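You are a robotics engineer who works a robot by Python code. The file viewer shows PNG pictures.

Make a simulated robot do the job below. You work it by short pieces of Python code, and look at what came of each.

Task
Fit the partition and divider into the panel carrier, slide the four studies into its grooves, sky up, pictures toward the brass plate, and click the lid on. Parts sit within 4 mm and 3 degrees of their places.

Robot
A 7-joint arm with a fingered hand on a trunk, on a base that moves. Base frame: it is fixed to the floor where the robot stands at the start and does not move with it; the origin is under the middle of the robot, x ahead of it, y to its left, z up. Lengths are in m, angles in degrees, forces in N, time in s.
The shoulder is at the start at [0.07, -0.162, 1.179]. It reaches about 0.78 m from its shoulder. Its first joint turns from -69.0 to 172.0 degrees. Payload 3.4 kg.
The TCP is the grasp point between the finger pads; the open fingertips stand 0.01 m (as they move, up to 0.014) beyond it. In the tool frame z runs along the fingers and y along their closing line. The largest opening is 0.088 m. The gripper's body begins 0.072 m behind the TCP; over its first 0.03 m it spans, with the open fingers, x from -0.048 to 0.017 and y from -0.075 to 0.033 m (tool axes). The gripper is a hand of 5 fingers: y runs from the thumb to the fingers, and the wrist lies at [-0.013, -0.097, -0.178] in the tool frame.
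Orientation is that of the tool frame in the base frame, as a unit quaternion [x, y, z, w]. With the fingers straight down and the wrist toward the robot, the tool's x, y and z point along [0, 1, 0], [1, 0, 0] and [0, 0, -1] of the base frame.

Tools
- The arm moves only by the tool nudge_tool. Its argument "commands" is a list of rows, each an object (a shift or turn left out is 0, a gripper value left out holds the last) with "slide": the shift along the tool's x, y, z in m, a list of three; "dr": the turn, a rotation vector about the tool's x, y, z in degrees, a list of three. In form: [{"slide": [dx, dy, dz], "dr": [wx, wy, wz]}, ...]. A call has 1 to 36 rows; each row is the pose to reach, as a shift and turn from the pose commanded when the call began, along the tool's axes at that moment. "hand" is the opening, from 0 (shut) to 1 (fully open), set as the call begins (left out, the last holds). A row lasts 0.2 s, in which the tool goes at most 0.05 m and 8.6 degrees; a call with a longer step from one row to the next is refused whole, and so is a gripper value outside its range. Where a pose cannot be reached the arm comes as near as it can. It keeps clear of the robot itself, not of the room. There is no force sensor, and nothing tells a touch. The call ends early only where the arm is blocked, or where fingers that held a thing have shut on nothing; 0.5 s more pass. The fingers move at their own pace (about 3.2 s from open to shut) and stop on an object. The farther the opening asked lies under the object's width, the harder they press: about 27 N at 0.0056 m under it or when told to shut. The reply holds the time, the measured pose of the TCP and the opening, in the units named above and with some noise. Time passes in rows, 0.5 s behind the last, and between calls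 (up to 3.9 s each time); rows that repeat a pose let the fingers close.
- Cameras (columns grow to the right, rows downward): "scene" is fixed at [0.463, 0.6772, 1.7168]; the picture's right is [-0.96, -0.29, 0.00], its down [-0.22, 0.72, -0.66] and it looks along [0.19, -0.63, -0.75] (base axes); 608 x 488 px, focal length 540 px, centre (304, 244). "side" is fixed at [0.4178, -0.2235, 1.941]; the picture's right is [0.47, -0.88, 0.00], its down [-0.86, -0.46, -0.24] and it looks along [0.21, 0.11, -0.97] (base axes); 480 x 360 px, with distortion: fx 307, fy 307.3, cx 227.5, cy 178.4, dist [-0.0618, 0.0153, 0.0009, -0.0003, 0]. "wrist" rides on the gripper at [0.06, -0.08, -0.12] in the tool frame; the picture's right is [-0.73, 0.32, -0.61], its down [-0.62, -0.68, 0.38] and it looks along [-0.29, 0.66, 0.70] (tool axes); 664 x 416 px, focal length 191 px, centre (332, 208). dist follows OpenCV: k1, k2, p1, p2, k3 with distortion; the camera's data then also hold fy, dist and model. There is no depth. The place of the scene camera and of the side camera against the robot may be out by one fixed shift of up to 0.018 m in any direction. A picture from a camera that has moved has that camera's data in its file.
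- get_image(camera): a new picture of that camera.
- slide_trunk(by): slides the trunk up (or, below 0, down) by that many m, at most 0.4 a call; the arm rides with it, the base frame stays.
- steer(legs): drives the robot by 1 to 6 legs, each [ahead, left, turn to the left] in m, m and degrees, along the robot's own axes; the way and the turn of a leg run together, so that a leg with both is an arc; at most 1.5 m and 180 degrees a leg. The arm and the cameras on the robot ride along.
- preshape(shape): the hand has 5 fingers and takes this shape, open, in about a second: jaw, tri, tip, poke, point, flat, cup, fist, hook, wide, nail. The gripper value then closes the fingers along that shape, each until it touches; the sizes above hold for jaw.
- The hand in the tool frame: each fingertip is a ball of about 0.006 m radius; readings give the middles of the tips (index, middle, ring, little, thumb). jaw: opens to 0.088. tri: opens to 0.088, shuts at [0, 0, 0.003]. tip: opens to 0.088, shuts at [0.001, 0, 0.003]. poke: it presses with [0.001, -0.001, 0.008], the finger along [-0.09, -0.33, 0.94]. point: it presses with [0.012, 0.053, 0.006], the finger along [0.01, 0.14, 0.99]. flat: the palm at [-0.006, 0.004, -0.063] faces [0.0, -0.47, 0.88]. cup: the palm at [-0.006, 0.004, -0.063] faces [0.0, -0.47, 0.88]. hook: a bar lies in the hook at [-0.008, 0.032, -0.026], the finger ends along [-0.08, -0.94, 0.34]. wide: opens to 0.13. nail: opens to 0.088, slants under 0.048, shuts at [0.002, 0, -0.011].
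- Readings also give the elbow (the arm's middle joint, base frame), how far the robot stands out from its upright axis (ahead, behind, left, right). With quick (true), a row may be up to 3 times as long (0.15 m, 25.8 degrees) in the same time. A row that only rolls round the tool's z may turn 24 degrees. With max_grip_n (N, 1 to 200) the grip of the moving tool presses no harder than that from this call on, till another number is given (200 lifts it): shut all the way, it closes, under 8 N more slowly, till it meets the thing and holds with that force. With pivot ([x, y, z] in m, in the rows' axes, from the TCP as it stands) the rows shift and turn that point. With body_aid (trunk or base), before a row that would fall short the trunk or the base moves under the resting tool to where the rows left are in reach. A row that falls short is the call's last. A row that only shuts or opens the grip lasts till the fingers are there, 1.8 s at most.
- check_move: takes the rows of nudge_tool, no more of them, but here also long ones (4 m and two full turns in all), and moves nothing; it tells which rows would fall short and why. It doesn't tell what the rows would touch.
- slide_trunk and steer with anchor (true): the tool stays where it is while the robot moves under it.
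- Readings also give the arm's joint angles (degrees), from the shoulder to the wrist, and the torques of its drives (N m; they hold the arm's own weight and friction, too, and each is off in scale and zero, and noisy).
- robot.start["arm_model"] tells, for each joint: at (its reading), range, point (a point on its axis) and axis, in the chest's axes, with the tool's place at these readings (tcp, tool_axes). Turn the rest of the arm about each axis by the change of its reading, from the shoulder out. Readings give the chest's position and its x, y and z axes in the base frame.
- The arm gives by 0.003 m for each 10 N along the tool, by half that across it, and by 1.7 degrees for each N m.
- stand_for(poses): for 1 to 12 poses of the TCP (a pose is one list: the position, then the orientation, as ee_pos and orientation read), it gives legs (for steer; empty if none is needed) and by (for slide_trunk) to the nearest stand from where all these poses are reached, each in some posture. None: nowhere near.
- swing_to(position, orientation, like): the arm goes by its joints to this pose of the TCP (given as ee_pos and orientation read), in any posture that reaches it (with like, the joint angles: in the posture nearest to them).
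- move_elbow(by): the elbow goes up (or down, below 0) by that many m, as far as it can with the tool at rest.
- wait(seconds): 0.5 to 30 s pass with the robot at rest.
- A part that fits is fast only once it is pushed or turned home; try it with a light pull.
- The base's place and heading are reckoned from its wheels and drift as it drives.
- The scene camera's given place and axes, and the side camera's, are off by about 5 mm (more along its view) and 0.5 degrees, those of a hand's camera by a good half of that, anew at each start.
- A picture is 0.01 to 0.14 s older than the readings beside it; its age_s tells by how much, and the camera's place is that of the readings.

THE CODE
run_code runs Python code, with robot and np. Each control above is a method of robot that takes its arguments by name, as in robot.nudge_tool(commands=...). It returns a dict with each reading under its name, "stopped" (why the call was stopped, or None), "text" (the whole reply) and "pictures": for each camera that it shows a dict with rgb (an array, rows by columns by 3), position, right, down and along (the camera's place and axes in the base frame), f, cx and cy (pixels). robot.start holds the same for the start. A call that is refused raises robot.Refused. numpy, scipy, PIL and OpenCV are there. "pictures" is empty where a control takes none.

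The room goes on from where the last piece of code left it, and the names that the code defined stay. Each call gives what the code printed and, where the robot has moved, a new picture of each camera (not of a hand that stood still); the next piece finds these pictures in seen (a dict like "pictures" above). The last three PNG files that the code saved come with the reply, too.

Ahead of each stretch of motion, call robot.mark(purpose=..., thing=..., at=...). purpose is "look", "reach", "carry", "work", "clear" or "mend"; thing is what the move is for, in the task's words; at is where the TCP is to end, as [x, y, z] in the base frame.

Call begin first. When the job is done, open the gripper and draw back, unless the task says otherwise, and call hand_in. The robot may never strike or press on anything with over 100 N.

Request:
begin()

```text
The code runs in /workdir/runs/start0.
t: 0.0
ee_pos: [0.3175, -0.4466, 1.0493]
orientation: [0.707, 0.708, 0.001, -0.001]
width: 0.0877
shape: jaw
fingertips: [[0.0048, 0.0498, 0.0017], [-0.0084, 0.0499, 0.003], [-0.0228, 0.0501, -0.0002], [-0.036, 0.0479, -0.0157], [-0.0004, -0.0501, 0.0015]]
joint angles: [-51.6, 64.2, 77.8, 120.6, 83.8, -80.9, 5.4]
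joint torques: [1.02, 6.74, 4.43, 0.48, -0.05, 0.49, 0.0]
elbow: [-0.0129, -0.4539, 1.1061]
trunk travel left (down, up): [-0.665, 0.275]
robot x, y, heading: [-0.0041, -0.0009, -0.0]
stands out: [0.382, 0.261, 0.261, 0.525]
chest position: [-0.0004, -0.0028, 1.1779]
chest axes: [[1.0, 0.0, 0.0004], [0.0, 1.0, 0.0025], [-0.0004, -0.0025, 1.0]]
at 0 s; pictures: scene, wrist, side
```

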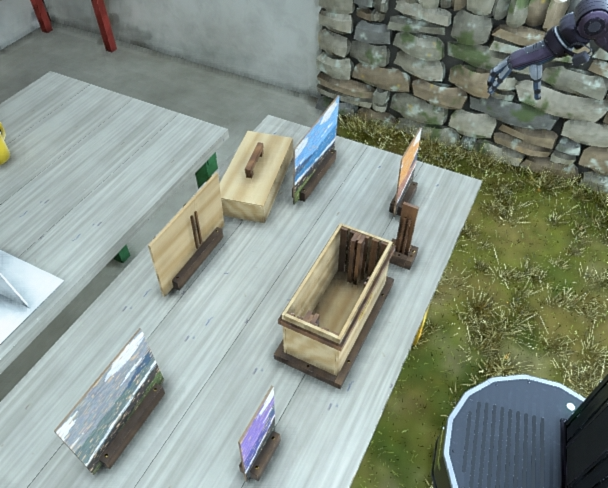

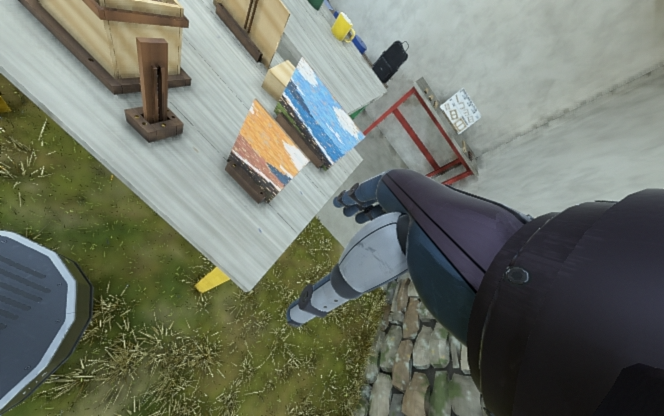

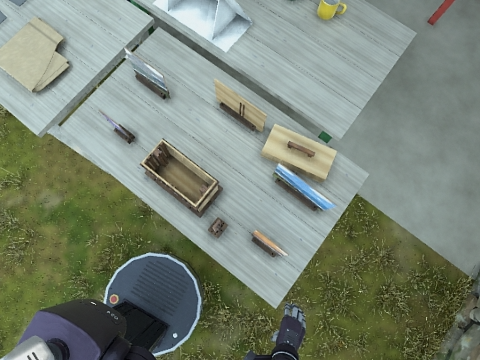

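```python
import numpy as np, cv2, json
from PIL import Image
S=robot.start
print(S.keys())
print(S['arm_model'])
for k,p in S['pictures'].items():
    print(k,{a:(b if a!='rgb' else b.shape) for a,b in p.items()})
def crop(p,box,name,s=4):
    im=p['rgb'] if isinstance(p,dict) else p
    x0,y0,x1,y1=box
    c=cv2.resize(np.ascontiguousarray(im[y0:y1,x0:x1]).astype(np.uint8),None,fx=s,fy=s,interpolation=cv2.INTER_CUBIC)
    Image.fromarray(c).save(name)
P=S['pictures']
crop(P['scene'],(260,190,440,400),'a.png',5)
crop(P['side'],(120,120,300,270),'b.png',6)
crop(P['wrist'],(0,0,380,220),'c.png',3)
```

```text
dict_keys(['stopped', 'text', 't', 'ee_pos', 'orientation', 'width', 'shape', 'fingertips', 'joint angles', 'joint torques', 'elbow', 'trunk travel left (down, up)', 'robot x, y, heading', 'stands out', 'chest position', 'chest axes', 'pictures', 'arm_model'])
{'at': [-51.62, 64.21, 77.8, 120.64, 83.78, -80.9, 5.37], 'range': [[-66.0, 170.0], [-23.0, 147.0], [-147.0, 147.0], [2.0, 144.0], [-164.0, 164.0], [-81.0, 81.0], [-172.0, 172.0]], 'point': [[0.0705, -0.0921, 0.0002], [0.0705, -0.1587, 0.0004], [0.0389, -0.2422, -0.0244], [-0.0115, -0.4492, -0.0715], [0.0656, -0.4696, -0.0337], [0.2219, -0.4529, 0.0488], [0.255, -0.453, 0.0049]], 'axis': [[0.0, -1.0, 0.0025], [-0.6205, 0.002, 0.7842], [-0.3412, -0.901, -0.2677], [-0.4573, -0.0897, 0.8848], [0.8805, 0.0941, 0.4646], [0.0747, -0.9954, 0.0602], [0.6015, -0.0032, -0.7989]], 'slides': [False, False, False, False, False, False, False], 'tcp': [0.3187, -0.441, -0.1291], 'tool_axes': [[0.0, 1.0, -0.0039], [1.0, 0.0, -0.0004], [-0.0004, -0.0039, -1.0]]}
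scene {'position': array([0.463 , 0.6772, 1.7168]), 'right': array([-0.9563, -0.2924,  0.    ]), 'down': array([-0.2194,  0.7178, -0.6608]), 'along': array([ 0.1932, -0.6319, -0.7506]), 'f': 540.4, 'cx': 304.0, 'cy': 244.0, 'age_s': 0.071, 'rgb': (488, 608, 3)}
wrist {'position': array([ 0.2394, -0.3875,  1.1675]), 'right': array([ 0.3225, -0.7269,  0.6065]), 'down': array([-0.6805, -0.6233, -0.3852]), 'along': array([ 0.658 , -0.2885, -0.6956]), 'f': 190.7, 'cx': 332.0, 'cy': 208.0, 'age_s': 0.082, 'rgb': (416, 664, 3)}
side {'position': array([ 0.4178, -0.2235,  1.941 ]), 'right': array([ 0.4707, -0.8823,  0.    ]), 'down': array([-0.8572, -0.4573, -0.2369]), 'along': array([ 0.209 ,  0.1115, -0.9715]), 'f': 307.0, 'cx': 227.5, 'cy': 178.4, 'fy': 307.3, 'dist': array([-0.0618,  0.0153,  0.0009, -0.0003,  0.    ]), 'model': 'radial', 'age_s': 0.092, 'rgb': (360, 480, 3)}
at 0 s; pictures: a.png, b.png, c.png
```

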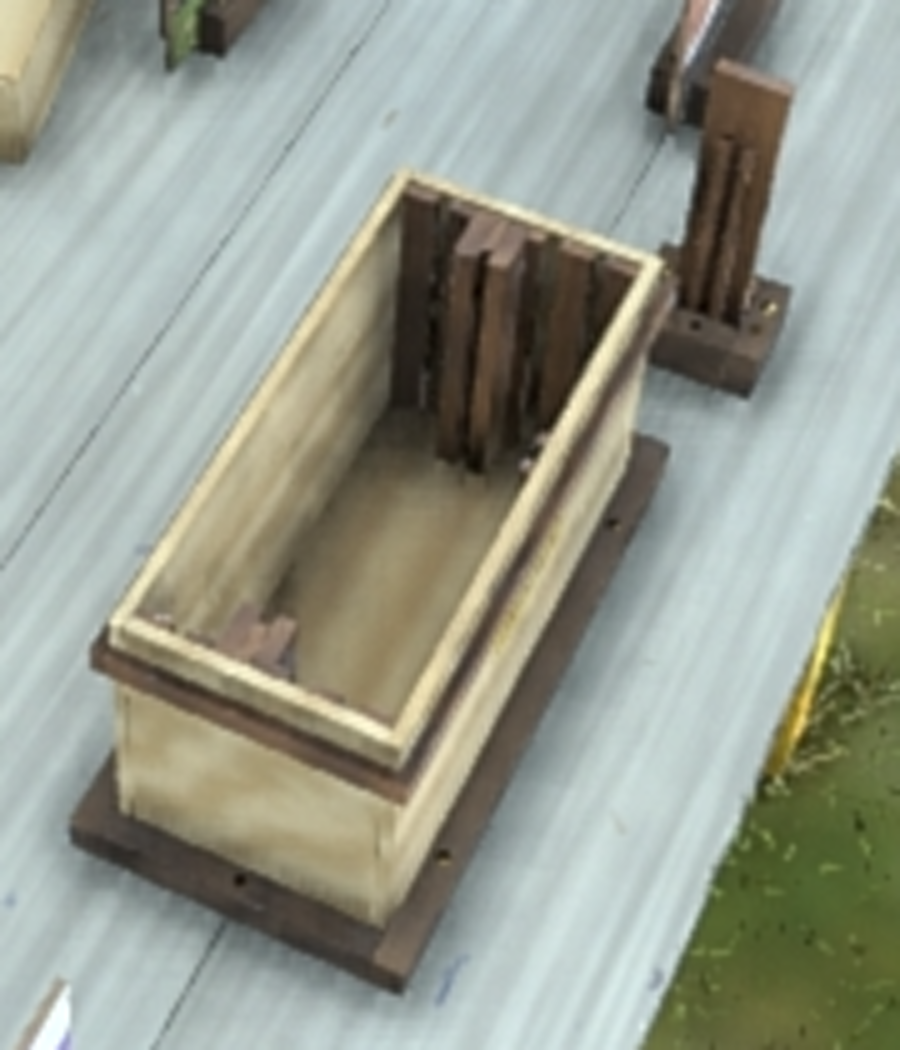

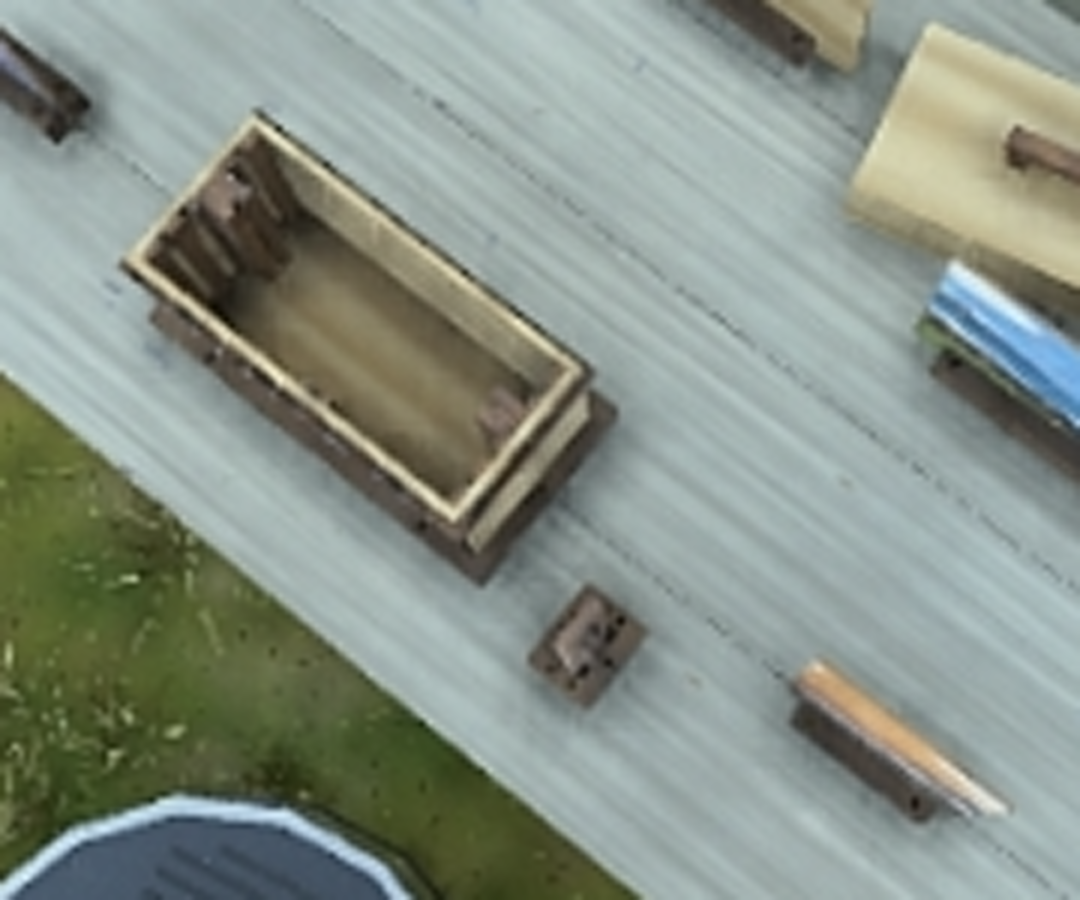

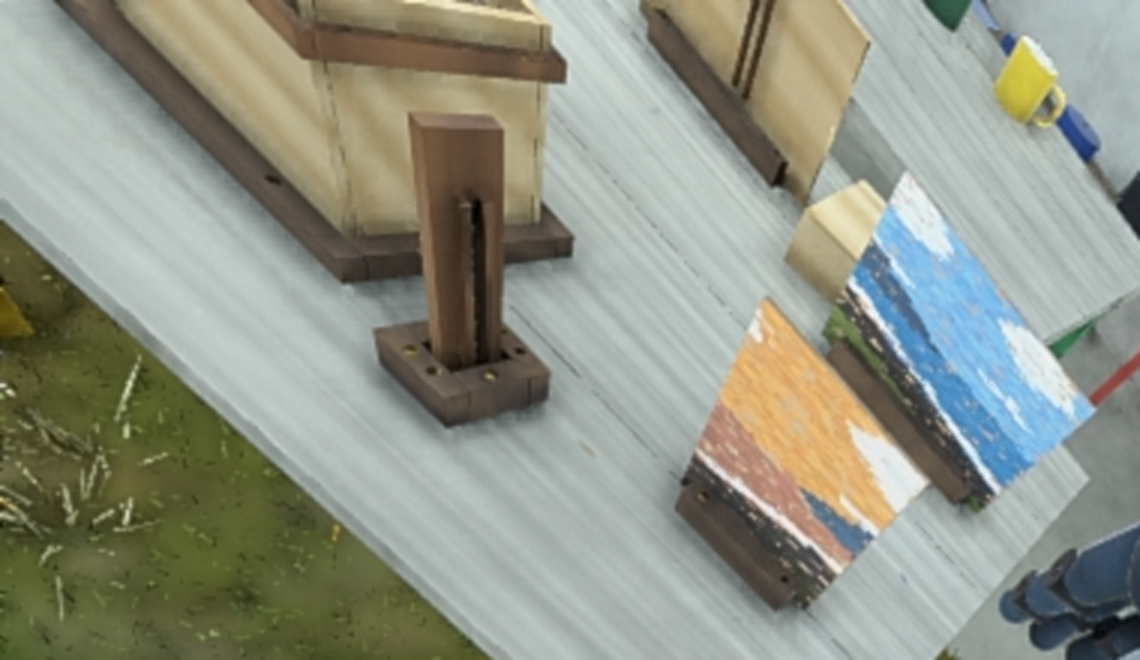

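```python
def avg(cam,n=6):
    ps=[robot.get_image(camera=cam)['pictures'][cam] for i in range(n)]
    p=dict(ps[-1]); p['rgb']=np.clip(np.mean([q['rgb'].astype(float) for q in ps],0)+.5,0,255).astype(np.uint8)
    for k in ['position','right','down','along']:
        p[k]=np.mean([q[k] for q in ps],0)
    return p
import time
t0=time.time()
A0={c:avg(c,8) for c in ['scene','side','wrist']}
print(time.time()-t0)
r=robot.get_image(camera='scene'); print(r['text'])
crop(A0['scene'],(140,90,350,310),'a.png',5)
crop(A0['scene'],(40,320,300,488),'b.png',4)
crop(A0['scene'],(260,110,440,400),'c.png',4)
```

```text
13.221577405929565
taken
at 0 s; pictures: a.png, b.png, c.png
```

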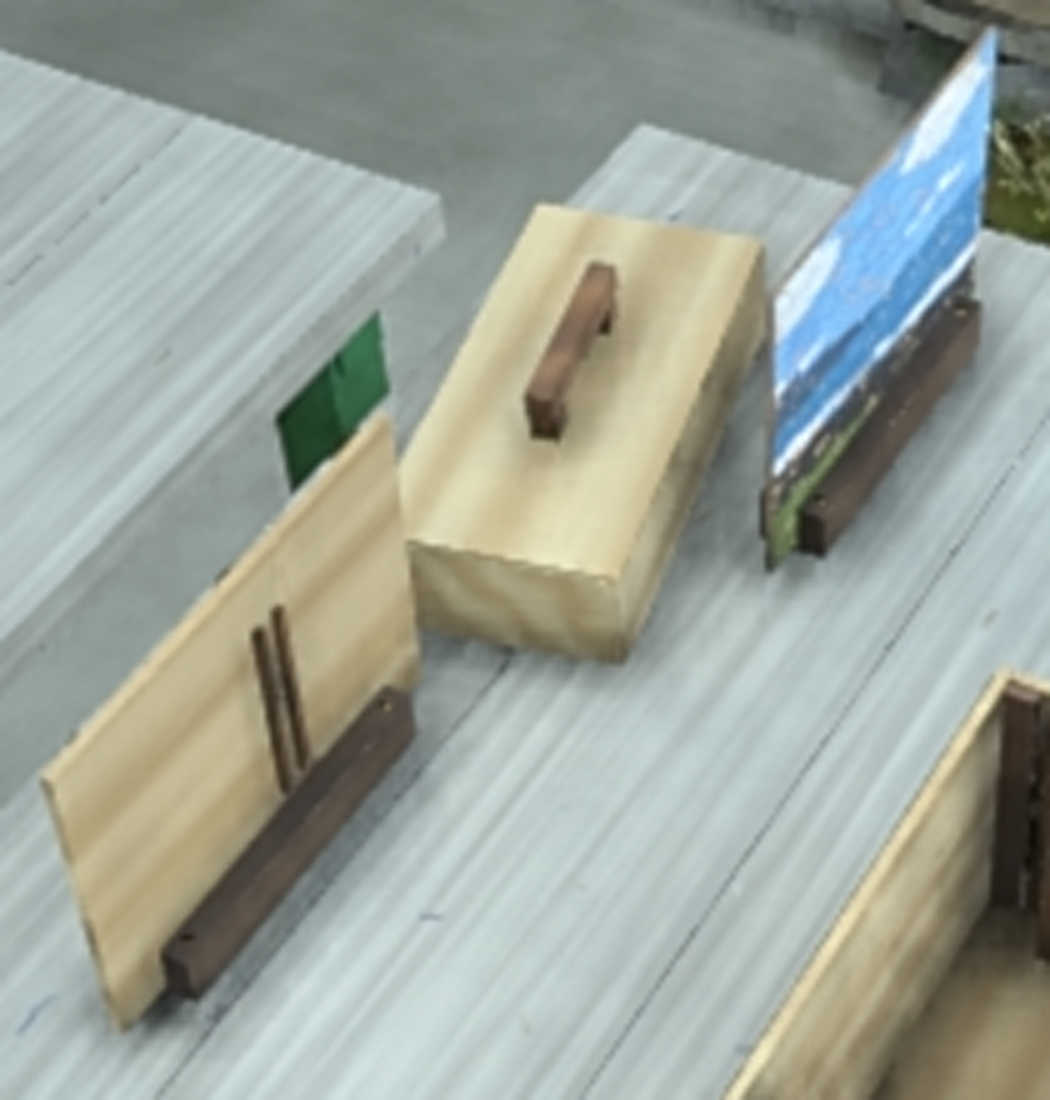

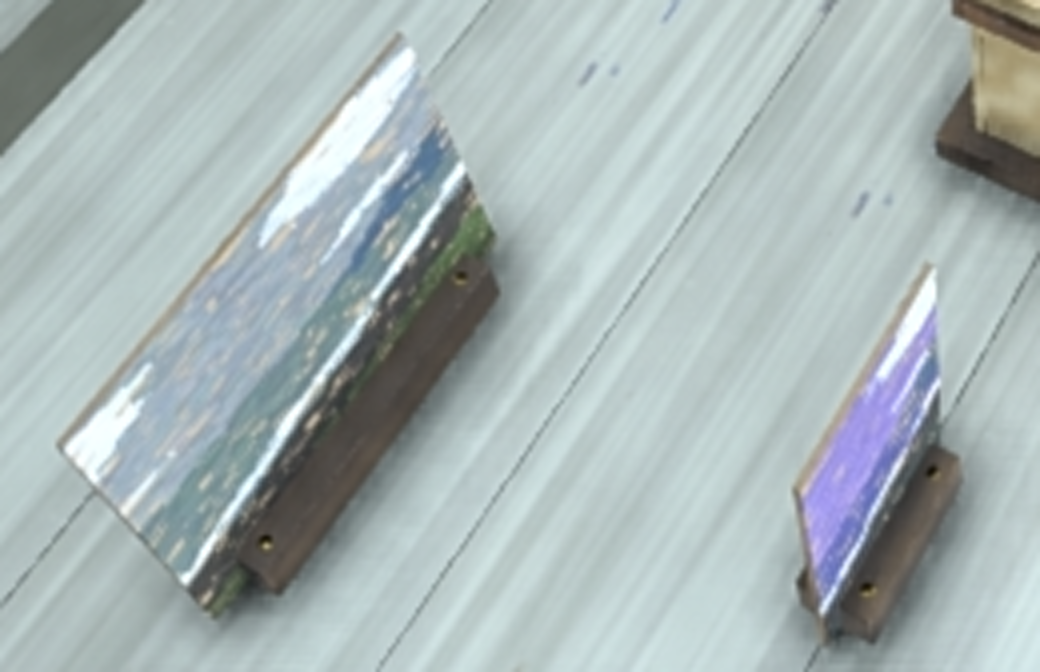

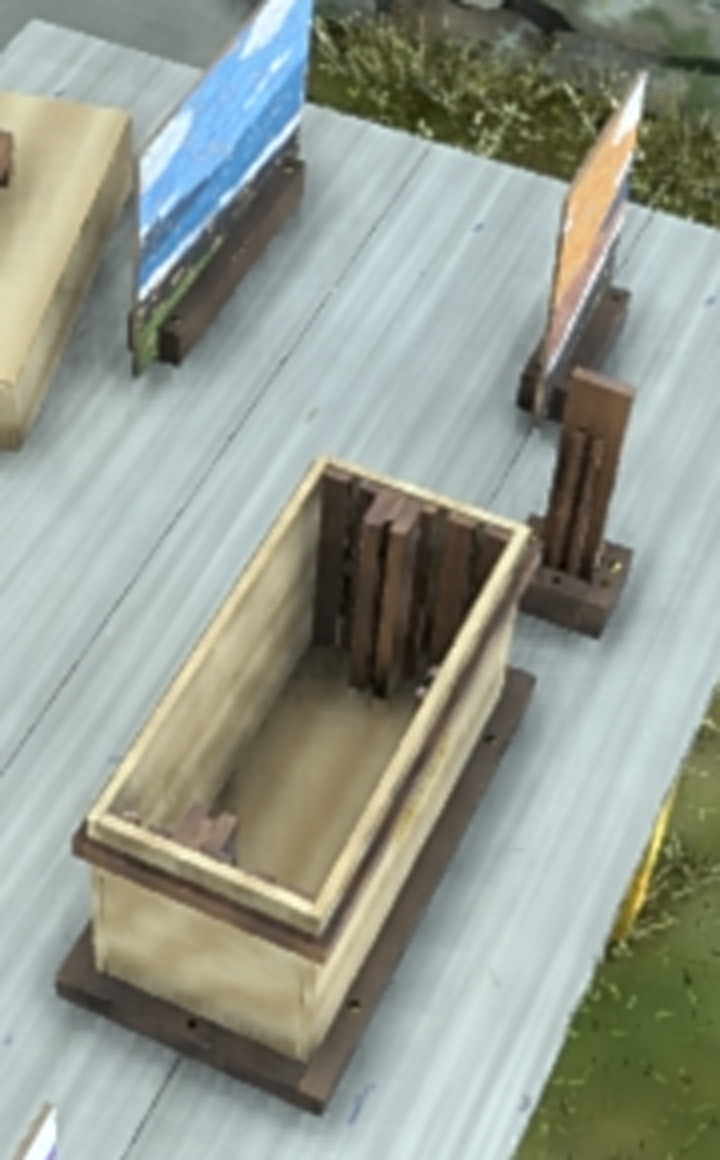

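```python
from scipy.spatial.transform import Rotation as Rot
from scipy.optimize import least_squares
from PIL import ImageDraw
def camR(p):
    M=np.array([p['right'],p['down'],p['along']],float)
    u,s,vt=np.linalg.svd(M); return u@vt
def proj(p,X):
    X=np.atleast_2d(np.array(X,float))
    c=(X-p['position'])@camR(p).T
    x=c[:,0]/c[:,2]; y=c[:,1]/c[:,2]
    if 'dist' in p and p['dist'] is not None:
        k1,k2,p1,p2,k3=p['dist']; r2=x*x+y*y; d=1+k1*r2+k2*r2*r2+k3*r2**3
        x,y=x*d+2*p1*x*y+p2*(r2+2*x*x), y*d+p1*(r2+2*y*y)+2*p2*x*y
    return np.stack([p['f']*x+p['cx'],p.get('fy',p['f'])*y+p['cy']],1)
def ray(p,uv):
    x=(uv[0]-p['cx'])/p['f']; y=(uv[1]-p['cy'])/p.get('fy',p['f'])
    if 'dist' in p and p['dist'] is not None:
        x,y=cv2.undistortPoints(np.array([[[x,y]]],float),np.eye(3),np.array(p['dist']))[0,0]
    d=camR(p).T@np.array([x,y,1.]); return d/np.linalg.norm(d)
def onz(p,uv,z):
    d=ray(p,uv); return p['position']+d*(z-p['position'][2])/d[2]
def tri(obs):
    A=np.zeros((3,3));b=np.zeros(3)
    for p,uv in obs:
        d=ray(p,uv);M=np.eye(3)-np.outer(d,d);A+=M;b+=M@p['position']
    X=np.linalg.solve(A,b)
    return X,[np.round(proj(p,X)[0]-uv,1) for p,uv in obs]
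# continuous pixel coords: pixel i covers [i,i+1)
def view(p,box,name,s=6,segs=None,pts=None,gamma=1.0,step=10):
    im=p['rgb']; x0,y0,x1,y1=box
    c=cv2.resize(np.ascontiguousarray(im[y0:y1,x0:x1]).astype(np.uint8),None,fx=s,fy=s,interpolation=cv2.INTER_CUBIC)
    if gamma!=1: c=(255*(c/255.)**gamma).astype(np.uint8)
    I=Image.fromarray(c); D=ImageDraw.Draw(I)
    for x in range((x0+step-1)//step*step,x1,step):
        D.line([((x-x0)*s,0),((x-x0)*s,8)],fill=(255,0,0)); D.text(((x-x0)*s+2,8),str(x),fill=(255,0,0))
    for y in range((y0+step-1)//step*step,y1,step):
        D.line([(0,(y-y0)*s),(8,(y-y0)*s)],fill=(255,0,0)); D.text((10,(y-y0)*s-4),str(y),fill=(255,0,0))
    if segs is not None:
        for sg in segs:
            a,b=np.array(sg[0]),np.array(sg[1]); col=sg[2] if len(sg)>2 else (255,0,0)
            X=np.linspace(a,b,8)
            if ((X-p['position'])@camR(p)[2]).min()<0.01: continue
            q=(proj(p,X)-[x0,y0])*s
            D.line([tuple(v) for v in q],fill=col,width=1)
    if pts is not None:
        for q in (proj(p,pts)-[x0,y0])*s:
            D.ellipse([q[0]-3,q[1]-3,q[0]+3,q[1]+3],outline=(255,0,255))
    I.save(name)
np.set_printoptions(precision=4,suppress=True,linewidth=150)
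sc,sd,wr=A0['scene'],A0['side'],A0['wrist']
def f(o,s,x,y): return np.array([o[0]+x/s,o[1]+y/s])
pairs={'rim +x-y':(f((260,190),5,401,170),f((120,120),6,586,366)),
'rim -x-y':(f((260,190),5,664,260),f((120,120),6,455,521)),
'rim -x+y':(f((260,190),5,400,745),f((120,120),6,127,260)),
'rim +x+y':(f((260,190),5,110,622),f((120,120),6,255,115)),
}
for k,(a,b) in pairs.items(): print(k,*tri([(sc,a),(sd,b)]))
view(sd,(90,30,230,150),'a.png',8)
view(sd,(205,70,345,220),'b.png',7)
view(sd,(130,130,240,245),'c.png',9,gamma=.7)
```

```text
rim +x-y [ 0.6161 -0.0791  0.9068] [array([0., 0.]), array([ 0., -0.])]
rim -x-y [ 0.5022 -0.0575  0.9116] [array([0.2, 0.1]), array([ 0.1, -0.1])]
rim -x+y [0.5463 0.1884 0.9099] [array([0.8, 0.3]), array([ 0.2, -0.3])]
rim +x+y [0.6587 0.1688 0.9088] [array([0.4, 0.2]), array([ 0.1, -0.2])]
at 0 s; pictures: a.png, b.png, c.png
```

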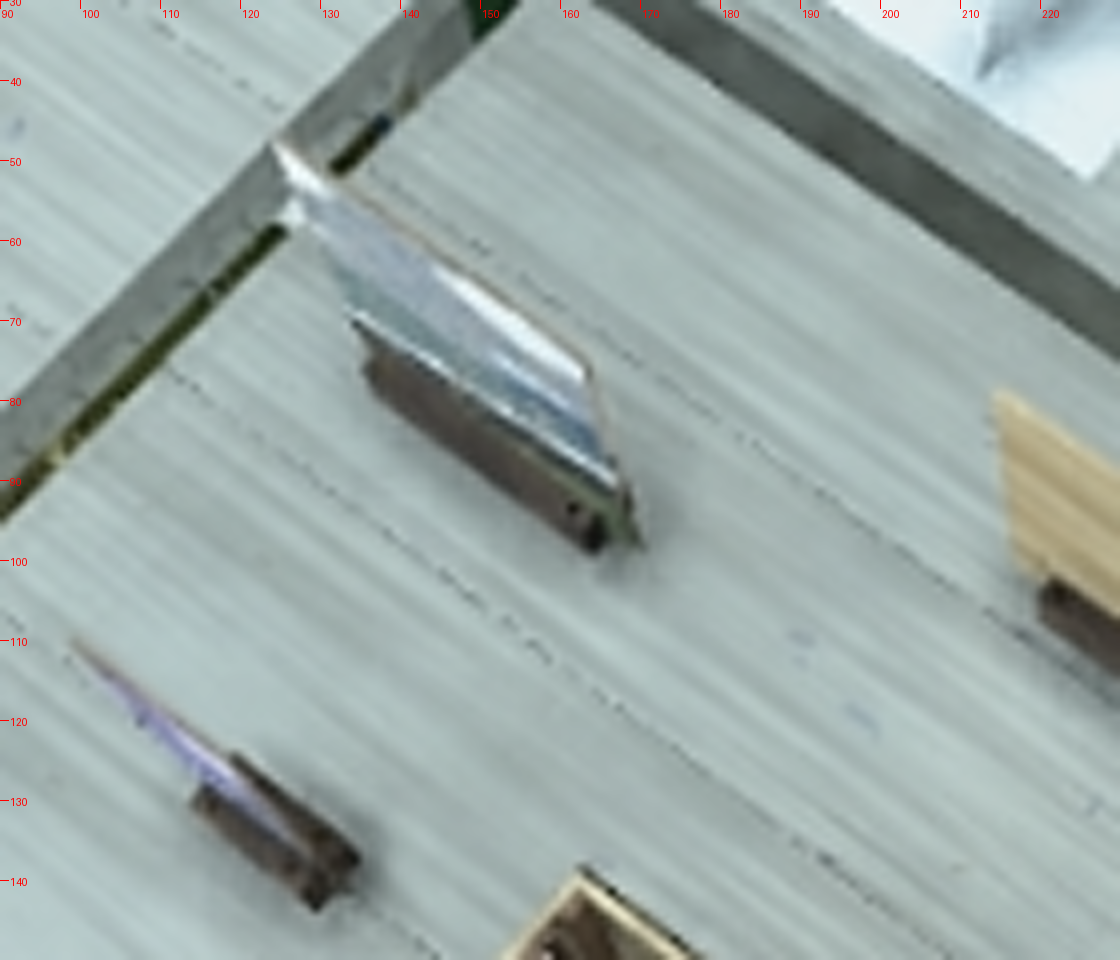

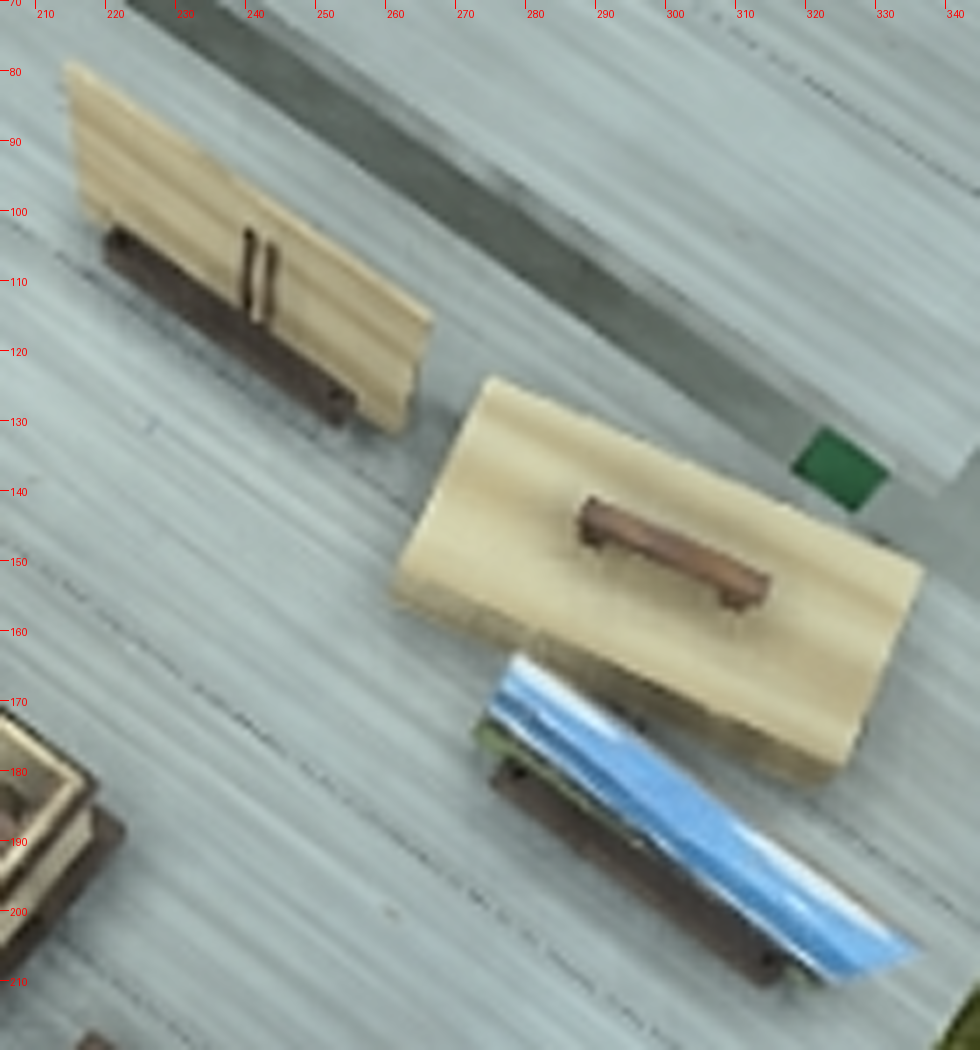

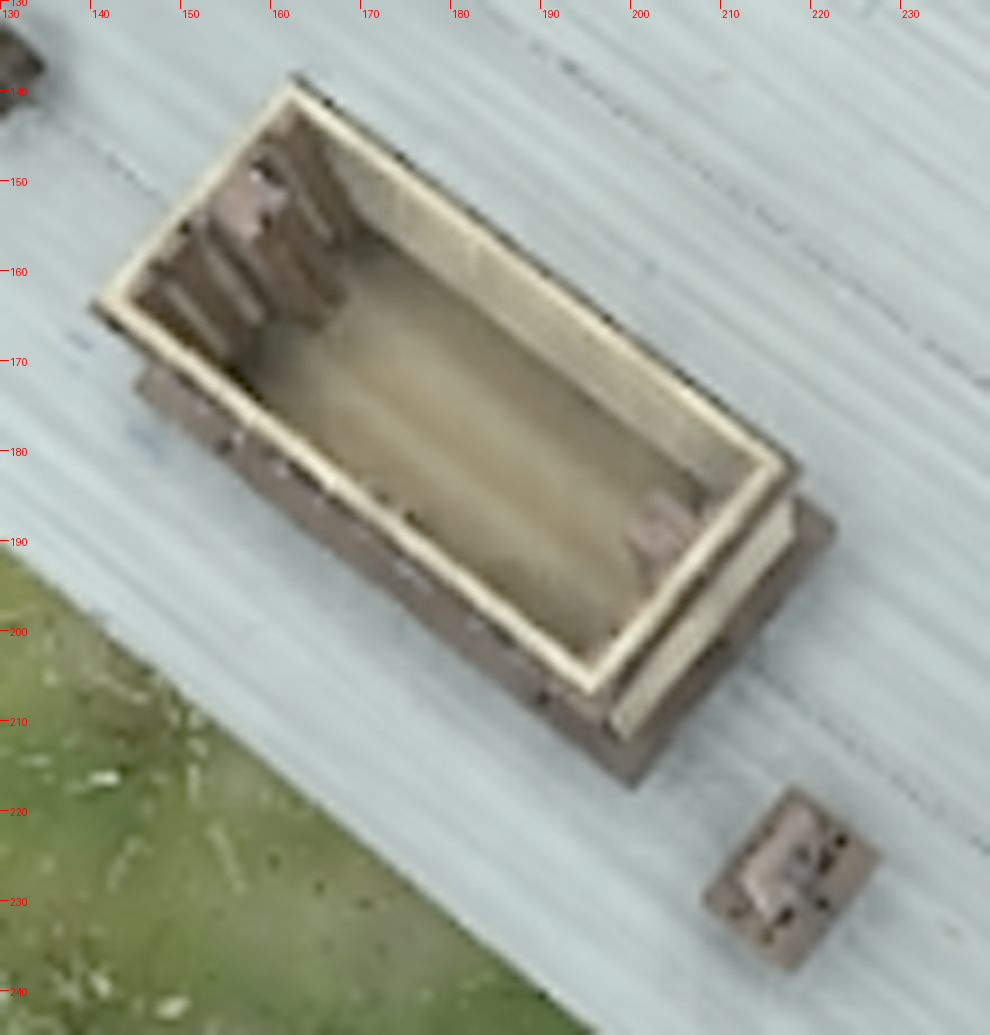

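```python
view(wr,(60,0,220,150),'a.png',7)
view(wr,(205,0,375,210),'b.png',5)
view(sc,(370,115,450,280),'c.png',7)
```

```text
at 0 s; pictures: a.png, b.png, c.png
```

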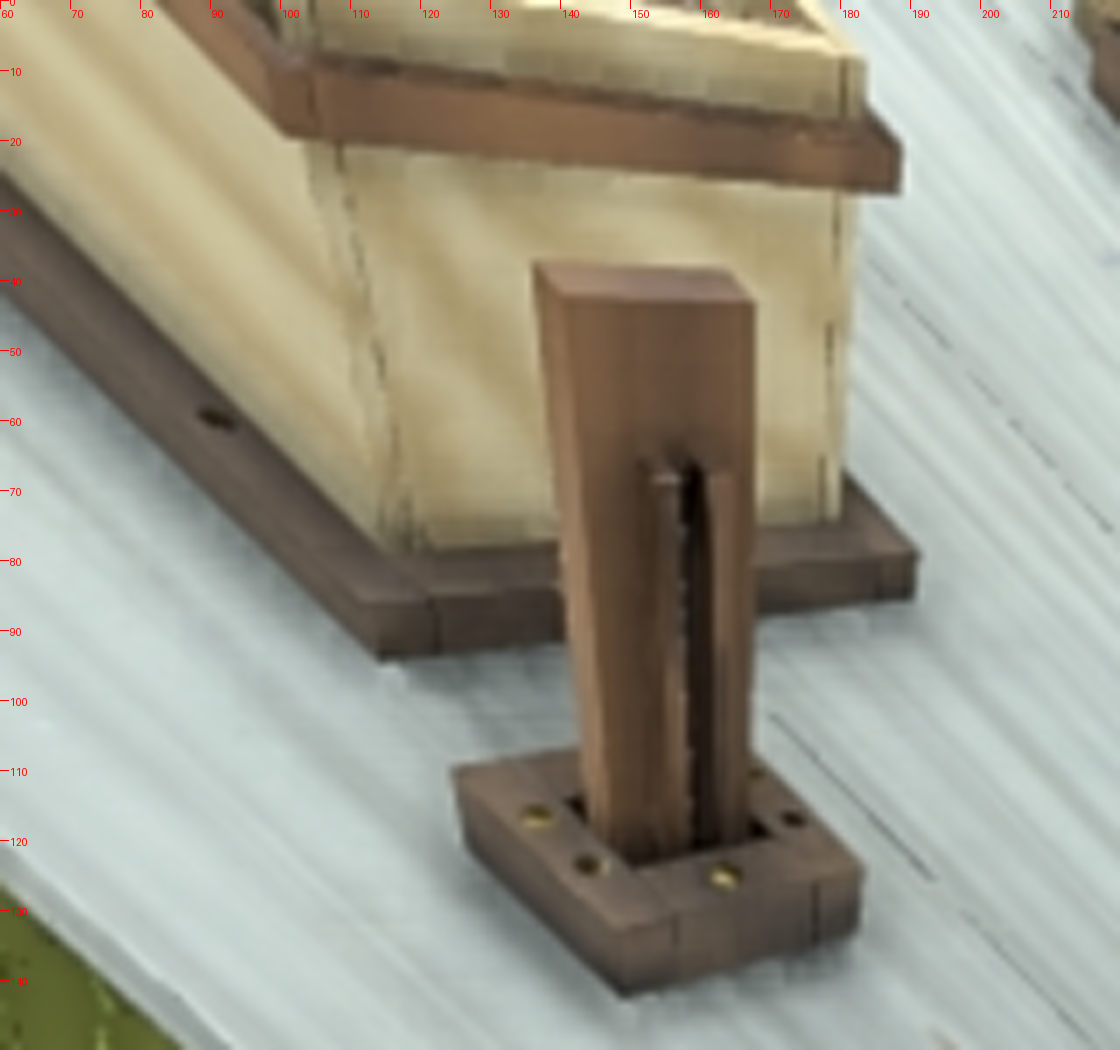

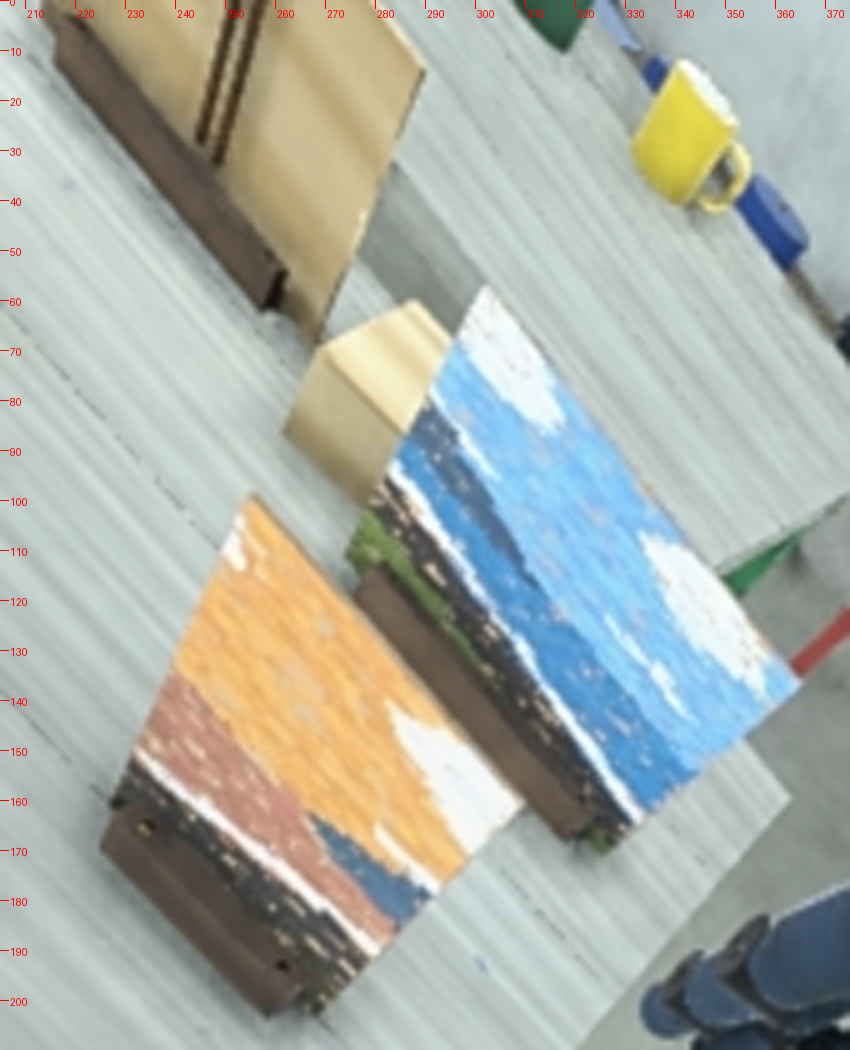

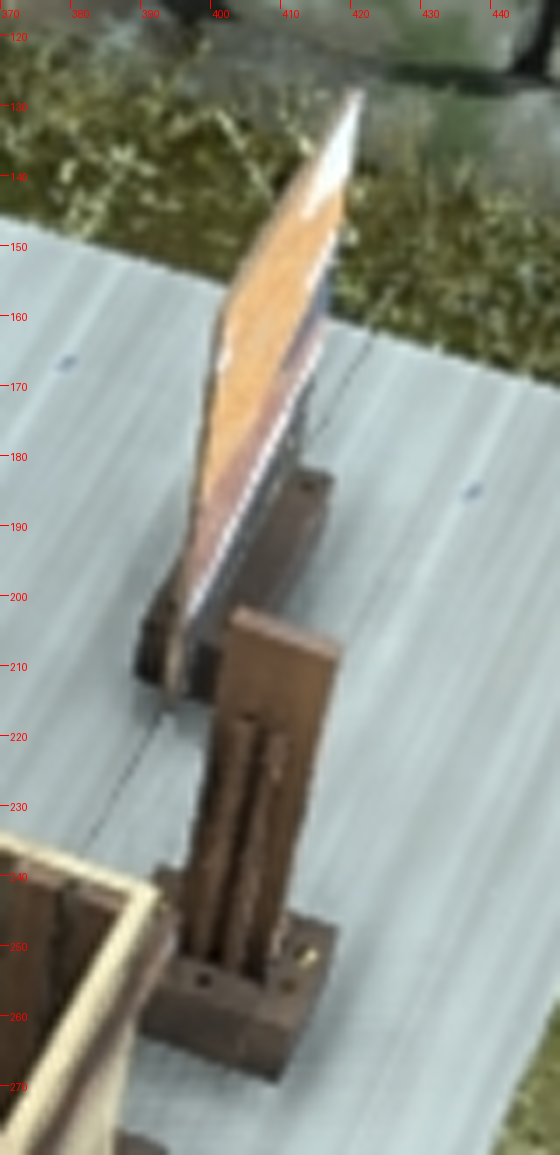

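```python
cA=lambda x,y:('scene',f((140,90),5,x,y)); cB=lambda x,y:('scene',f((40,320),4,x,y)); cC=lambda x,y:('scene',f((370,115),7,x,y)); cD=lambda x,y:('scene',f((260,190),5,x,y))
sA=lambda x,y:('side',f((90,30),8,x,y)); sB=lambda x,y:('side',f((205,70),7,x,y)); sC=lambda x,y:('side',f((130,130),9,x,y)); sD=lambda x,y:('side',f((120,120),6,x,y))
wA=lambda x,y:('wrist',f((60,0),7,x,y)); wB=lambda x,y:('wrist',f((205,0),5,x,y))
OB={
'part_t-':[cA(386,414),sB(433,318),wB(424,70)],
'part_t+':[cA(45,778),sB(66,60)],
'part_b-':[sB(402,436),wB(316,343)],
'lid+-':[cA(538,205),sB(924,568)],
'lid--':[cA(763,240),sB(842,765)],
'lid-+':[cA(620,577),sB(396,572),wB(320,347)],
'lid++':[sB(490,376),wB(413,299)],
'lid-+b':[cA(626,660),wB(283,432)],
'blue_t-':[cA(995,28),sB(922,952),wB(803,684)],
'blue_t+':[cA(774,298),sB(518,652),wB(486,284)],
'gray_t-':[cB(401,34),sA(588,362)],
'gray_t+':[cB(58,444),sA(275,140)],
'purp_t+':[cB(796,490),sA(70,638)],
'or_t-':[cC(358,88),wB(526,803),sD(1010,810)],
'or_t+':[cC(219,315),wB(251,493),sD(820,660)],
'tab+-':[cA(641,124),wB(791,798),('side',np.array([369,175.]))],
'tab--':[('scene',np.array([481.5,180.5])),('wrist',np.array([248,291.])),('side',np.array([276.5,308.5]))],
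'base--t':[cD(669,446),wA(358,600),sC(633,790)],
'base+-t':[wA(919,550),sC(836,524)],
'rim+-':[cD(401,170),sC(786,462),wA(864,58)],
'rim--':[cD(664,260),sC(592,695)],
'rim-+':[cD(400,745),sC(100,300)],
'rim++':[cD(110,622),sC(292,82)],
'dh--':[cC(338,928),wA(620,928),sC(788,975)],
'dh-+':[wA(450,768),sC(700,897)],
'dh+-':[wA(864,868),sC(884,855)],
}
def adj(p,d):
    q=dict(p); R=Rot.from_rotvec(d[3:6]).as_matrix(); M=camR(p)@R.T
    q['position']=p['position']+d[:3]; q['right'],q['down'],q['along']=M; return q
names=list(OB)
X0=np.array([tri([(A0[c],uv) for c,uv in OB[n]])[0] for n in names])
def cams(x): return {'scene':adj(sc,x[0:6]+np.r_[x[18:21],0,0,0]),'side':adj(sd,x[6:12]+np.r_[x[18:21],0,0,0]),'wrist':adj(wr,x[12:18])}
sig=np.r_[[.004]*3,[.007]*3,[.004]*3,[.007]*3,[.002]*3,[.004]*3,[.01]*3]
def res(x):
    C=cams(x); X=x[21:].reshape(-1,3); r=[x[:21]/sig]
    for i,n in enumerate(names):
        for c,uv in OB[n]: r.append((proj(C[c],X[i])[0]-uv)/.4)
    return np.concatenate(r)
sol=least_squares(res,np.r_[np.zeros(21),X0.ravel()],loss='soft_l1')
print(sol.x[:21],sol.cost)
C0=cams(sol.x); PT=dict(zip(names,sol.x[21:].reshape(-1,3)))
for n in names: print(n,PT[n],[np.round(proj(C0[c],PT[n])[0]-uv,1) for c,uv in OB[n]])
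```

```text
[ 0.0003 -0.0004  0.0002  0.0032  0.0012 -0.003  -0.0013 -0.0005  0.0007  0.0029 -0.     -0.0012  0.0002  0.0002 -0.0002 -0.004   0.0006  0.0018
 -0.0068 -0.0074  0.0074] 15.075387410186845
part_t- [ 0.8949 -0.1278  0.9417] [array([-0.1, -0. ]), array([-0.4,  0.4]), array([0.3, 0. ])]
part_t+ [0.9363 0.1065 0.945 ] [array([-0.1, -0.1]), array([-0.1,  0.4])]
part_b- [ 0.9008 -0.1285  0.7762] [array([-0.1, -0. ]), array([0., 0.])]
lid+- [ 0.9456 -0.4232  0.8289] [array([-0., -0.]), array([-0. ,  0.1])]
lid-- [ 0.8198 -0.4272  0.8309] [array([-0.1, -0. ]), array([-0.1,  0.2])]
lid-+ [ 0.8069 -0.1669  0.8306] [array([ 0.1, -0.1]), array([ 0.4, -0.3]), array([-0.4,  0. ])]
lid++ [ 0.9333 -0.16    0.8307] [array([-0.3, -0. ]), array([0.2, 0.1])]
lid-+b [ 0.8076 -0.1676  0.7727] [array([0. , 0.1]), array([ 0.1, -0.1])]
blue_t- [ 0.7114 -0.4766  0.9505] [array([-0. , -0.1]), array([ 0., -0.]), array([-0.1,  0. ])]
blue_t+ [ 0.7543 -0.2439  0.9488] [array([-0.,  0.]), array([0. , 0.1]), array([ 0., -0.])]
gray_t- [0.8612 0.2797 0.9484] [array([0., 0.]), array([ 0. , -0.1])]
gray_t+ [0.8949 0.4747 0.9521] [array([0.1, 0. ]), array([ 0.1, -0.3])]
purp_t+ [0.6314 0.4129 0.953 ] [array([-0., -0.]), array([-0.,  0.])]
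or_t- [ 0.4945 -0.4036  0.9513] [array([-0.1,  0. ]), array([-0.1, -0.1]), array([0.5, 0.3])]
or_t+ [ 0.5183 -0.2778  0.9485] [array([0.1, 0.1]), array([ 0.1, -0. ]), array([ 0.1, -0. ])]
tab+- [ 0.9465 -0.5873  0.7688] [array([0.3, 0.1]), array([0.1, 0. ]), array([ 0.1, -0.8])]
tab-- [ 0.3172 -0.4735  0.7706] [array([0.1, 0.2]), array([ 0.5, -0.1]), array([-1.1,  0.1])]
base--t [ 0.4764 -0.0746  0.7869] [array([0.2, 0. ]), array([0.1, 0. ]), array([-0.4, -0.2])]
base+-t [ 0.6184 -0.0991  0.7862] [array([-0.2, -0. ]), array([ 0.5, -0.1])]
rim+- [ 0.606  -0.0824  0.9149] [array([-0.1, -0.2]), array([-0.4, -0. ]), array([-0. ,  0.1])]
rim-- [ 0.493  -0.0625  0.9173] [array([0., 0.]), array([ 0., -0.])]
rim-+ [0.5383 0.184  0.918 ] [array([0.1, 0. ]), array([ 0.1, -0.2])]
rim++ [0.6502 0.1642 0.9168] [array([-0.1, -0. ]), array([-0.1,  0.1])]
dh-- [ 0.4409 -0.1726  0.7965] [array([-0.3, -0.2]), array([-0.4,  0.1]), array([ 0.6, -0.1])]
dh-+ [ 0.4505 -0.1231  0.7936] [array([ 0., -0.]), array([-0.,  0.])]
dh+- [ 0.5018 -0.1828  0.7949] [array([-0.1, -0. ]), array([ 0.1, -0. ])]
at 0 s; pictures: none, as the robot has not moved
```

```python
view(sd,(0,230,340,360),'a.png',3,gamma=.6,step=20)
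view(sc,(420,330,608,488),'b.png',5,gamma=.5,step=20)
view(sc,(325,215,405,295),'c.png',13,gamma=.6)
for n,uv in [('purp-',cB(930,264)),('purp+',cB(796,490)),('gray-',cB(401,34)),('gray+',cB(58,444))]: print(n,onz(C0['scene'],uv[1],.949))
print('ribs',tri([(C0['scene'],cA(258,631)[1]),(C0['side'],sB(250,229)[1])]),tri([(C0['scene'],cA(279,609)[1]),(C0['side'],sB(271,244)[1])]))
print('front rib',tri([(C0['scene'],cD(527,465)[1]),(C0['side'],sC(383,497)[1])]),tri([(C0['scene'],cD(540,440)[1]),(C0['side'],sC(408,517)[1])]))
print('handle',tri([(C0['scene'],cA(543,398)[1]),(C0['side'],sB(587,508)[1])]),tri([(C0['scene'],cA(603,264)[1]),(C0['side'],sB(768,586)[1])]))
print('div',tri([(C0['scene'],cC(340,655)[1]),(C0['wrist'],wA(531,261)[1])]),tri([(C0['scene'],cC(229,618)[1]),(C0['wrist'],wA(728,268)[1])]))
AM=S['arm_model']
def fk(q,full=False):
    T=np.eye(4); pts=[]
    for i in range(7):
        a=np.array(AM['axis'][i]);a=a/np.linalg.norm(a);p=np.array(AM['point'][i])
        pts.append(T[:3,:3]@p+T[:3,3])
        R=Rot.from_rotvec(a*np.radians(q[i]-AM['at'][i])).as_matrix()
        M=np.eye(4);M[:3,:3]=R;M[:3,3]=p-R@p;T=T@M
    p=T[:3,:3]@np.array(AM['tcp'])+T[:3,3]; R=T[:3,:3]@np.array(AM['tool_axes']).T
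    return (p,R,np.array(pts)) if full else (p,R)
print(fk([0,0,0,0,0,0,0],True))
```

```text
purp- [0.6147 0.3143 0.949 ]
purp+ [0.6323 0.4116 0.949 ]
gray- [0.8609 0.28   0.949 ]
gray+ [0.8968 0.4739 0.949 ]
ribs (array([ 0.9108, -0.0172,  0.9116]), [array([-0.5, -0.2]), array([-0.1,  0.3])]) (array([ 0.9077, -0.0312,  0.9122]), [array([-0.6, -0.3]), array([-0.1,  0.3])])
front rib (array([0.523 , 0.0477, 0.9101]), [array([0.3, 0.1]), array([ 0.1, -0.1])]) (array([0.5208, 0.035 , 0.9106]), [array([0.3, 0.1]), array([ 0.1, -0.2])])
handle (array([ 0.8733, -0.2427,  0.8617]), [array([-0.6, -0.3]), array([-0.2,  0.4])]) (array([ 0.8796, -0.3471,  0.8621]), [array([-0.3, -0.2]), array([-0.1,  0.2])])
div (array([ 0.4584, -0.1494,  0.9378]), [array([0., 0.]), array([ 0.1, -0. ])]) (array([ 0.4918, -0.1546,  0.9381]), [array([0.2, 0.2]), array([ 0.5, -0.1])])
(array([ 0.0405, -0.148 , -0.77  ]), array([[-0.    ,  0.7983, -0.6022],
       [ 1.    , -0.0014, -0.0019],
       [-0.0023, -0.6022, -0.7983]]), array([[ 0.0705, -0.0921,  0.0002],
       [ 0.0705, -0.1587,  0.0004],
       [ 0.0704, -0.1589, -0.0923],
       [ 0.0988, -0.1594, -0.3086],
       [ 0.0703, -0.1597, -0.3921],
       [ 0.0702, -0.1601, -0.5696],
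       [ 0.0702, -0.1602, -0.6246]]))
at 0 s; pictures: a.png, b.png, c.png
```

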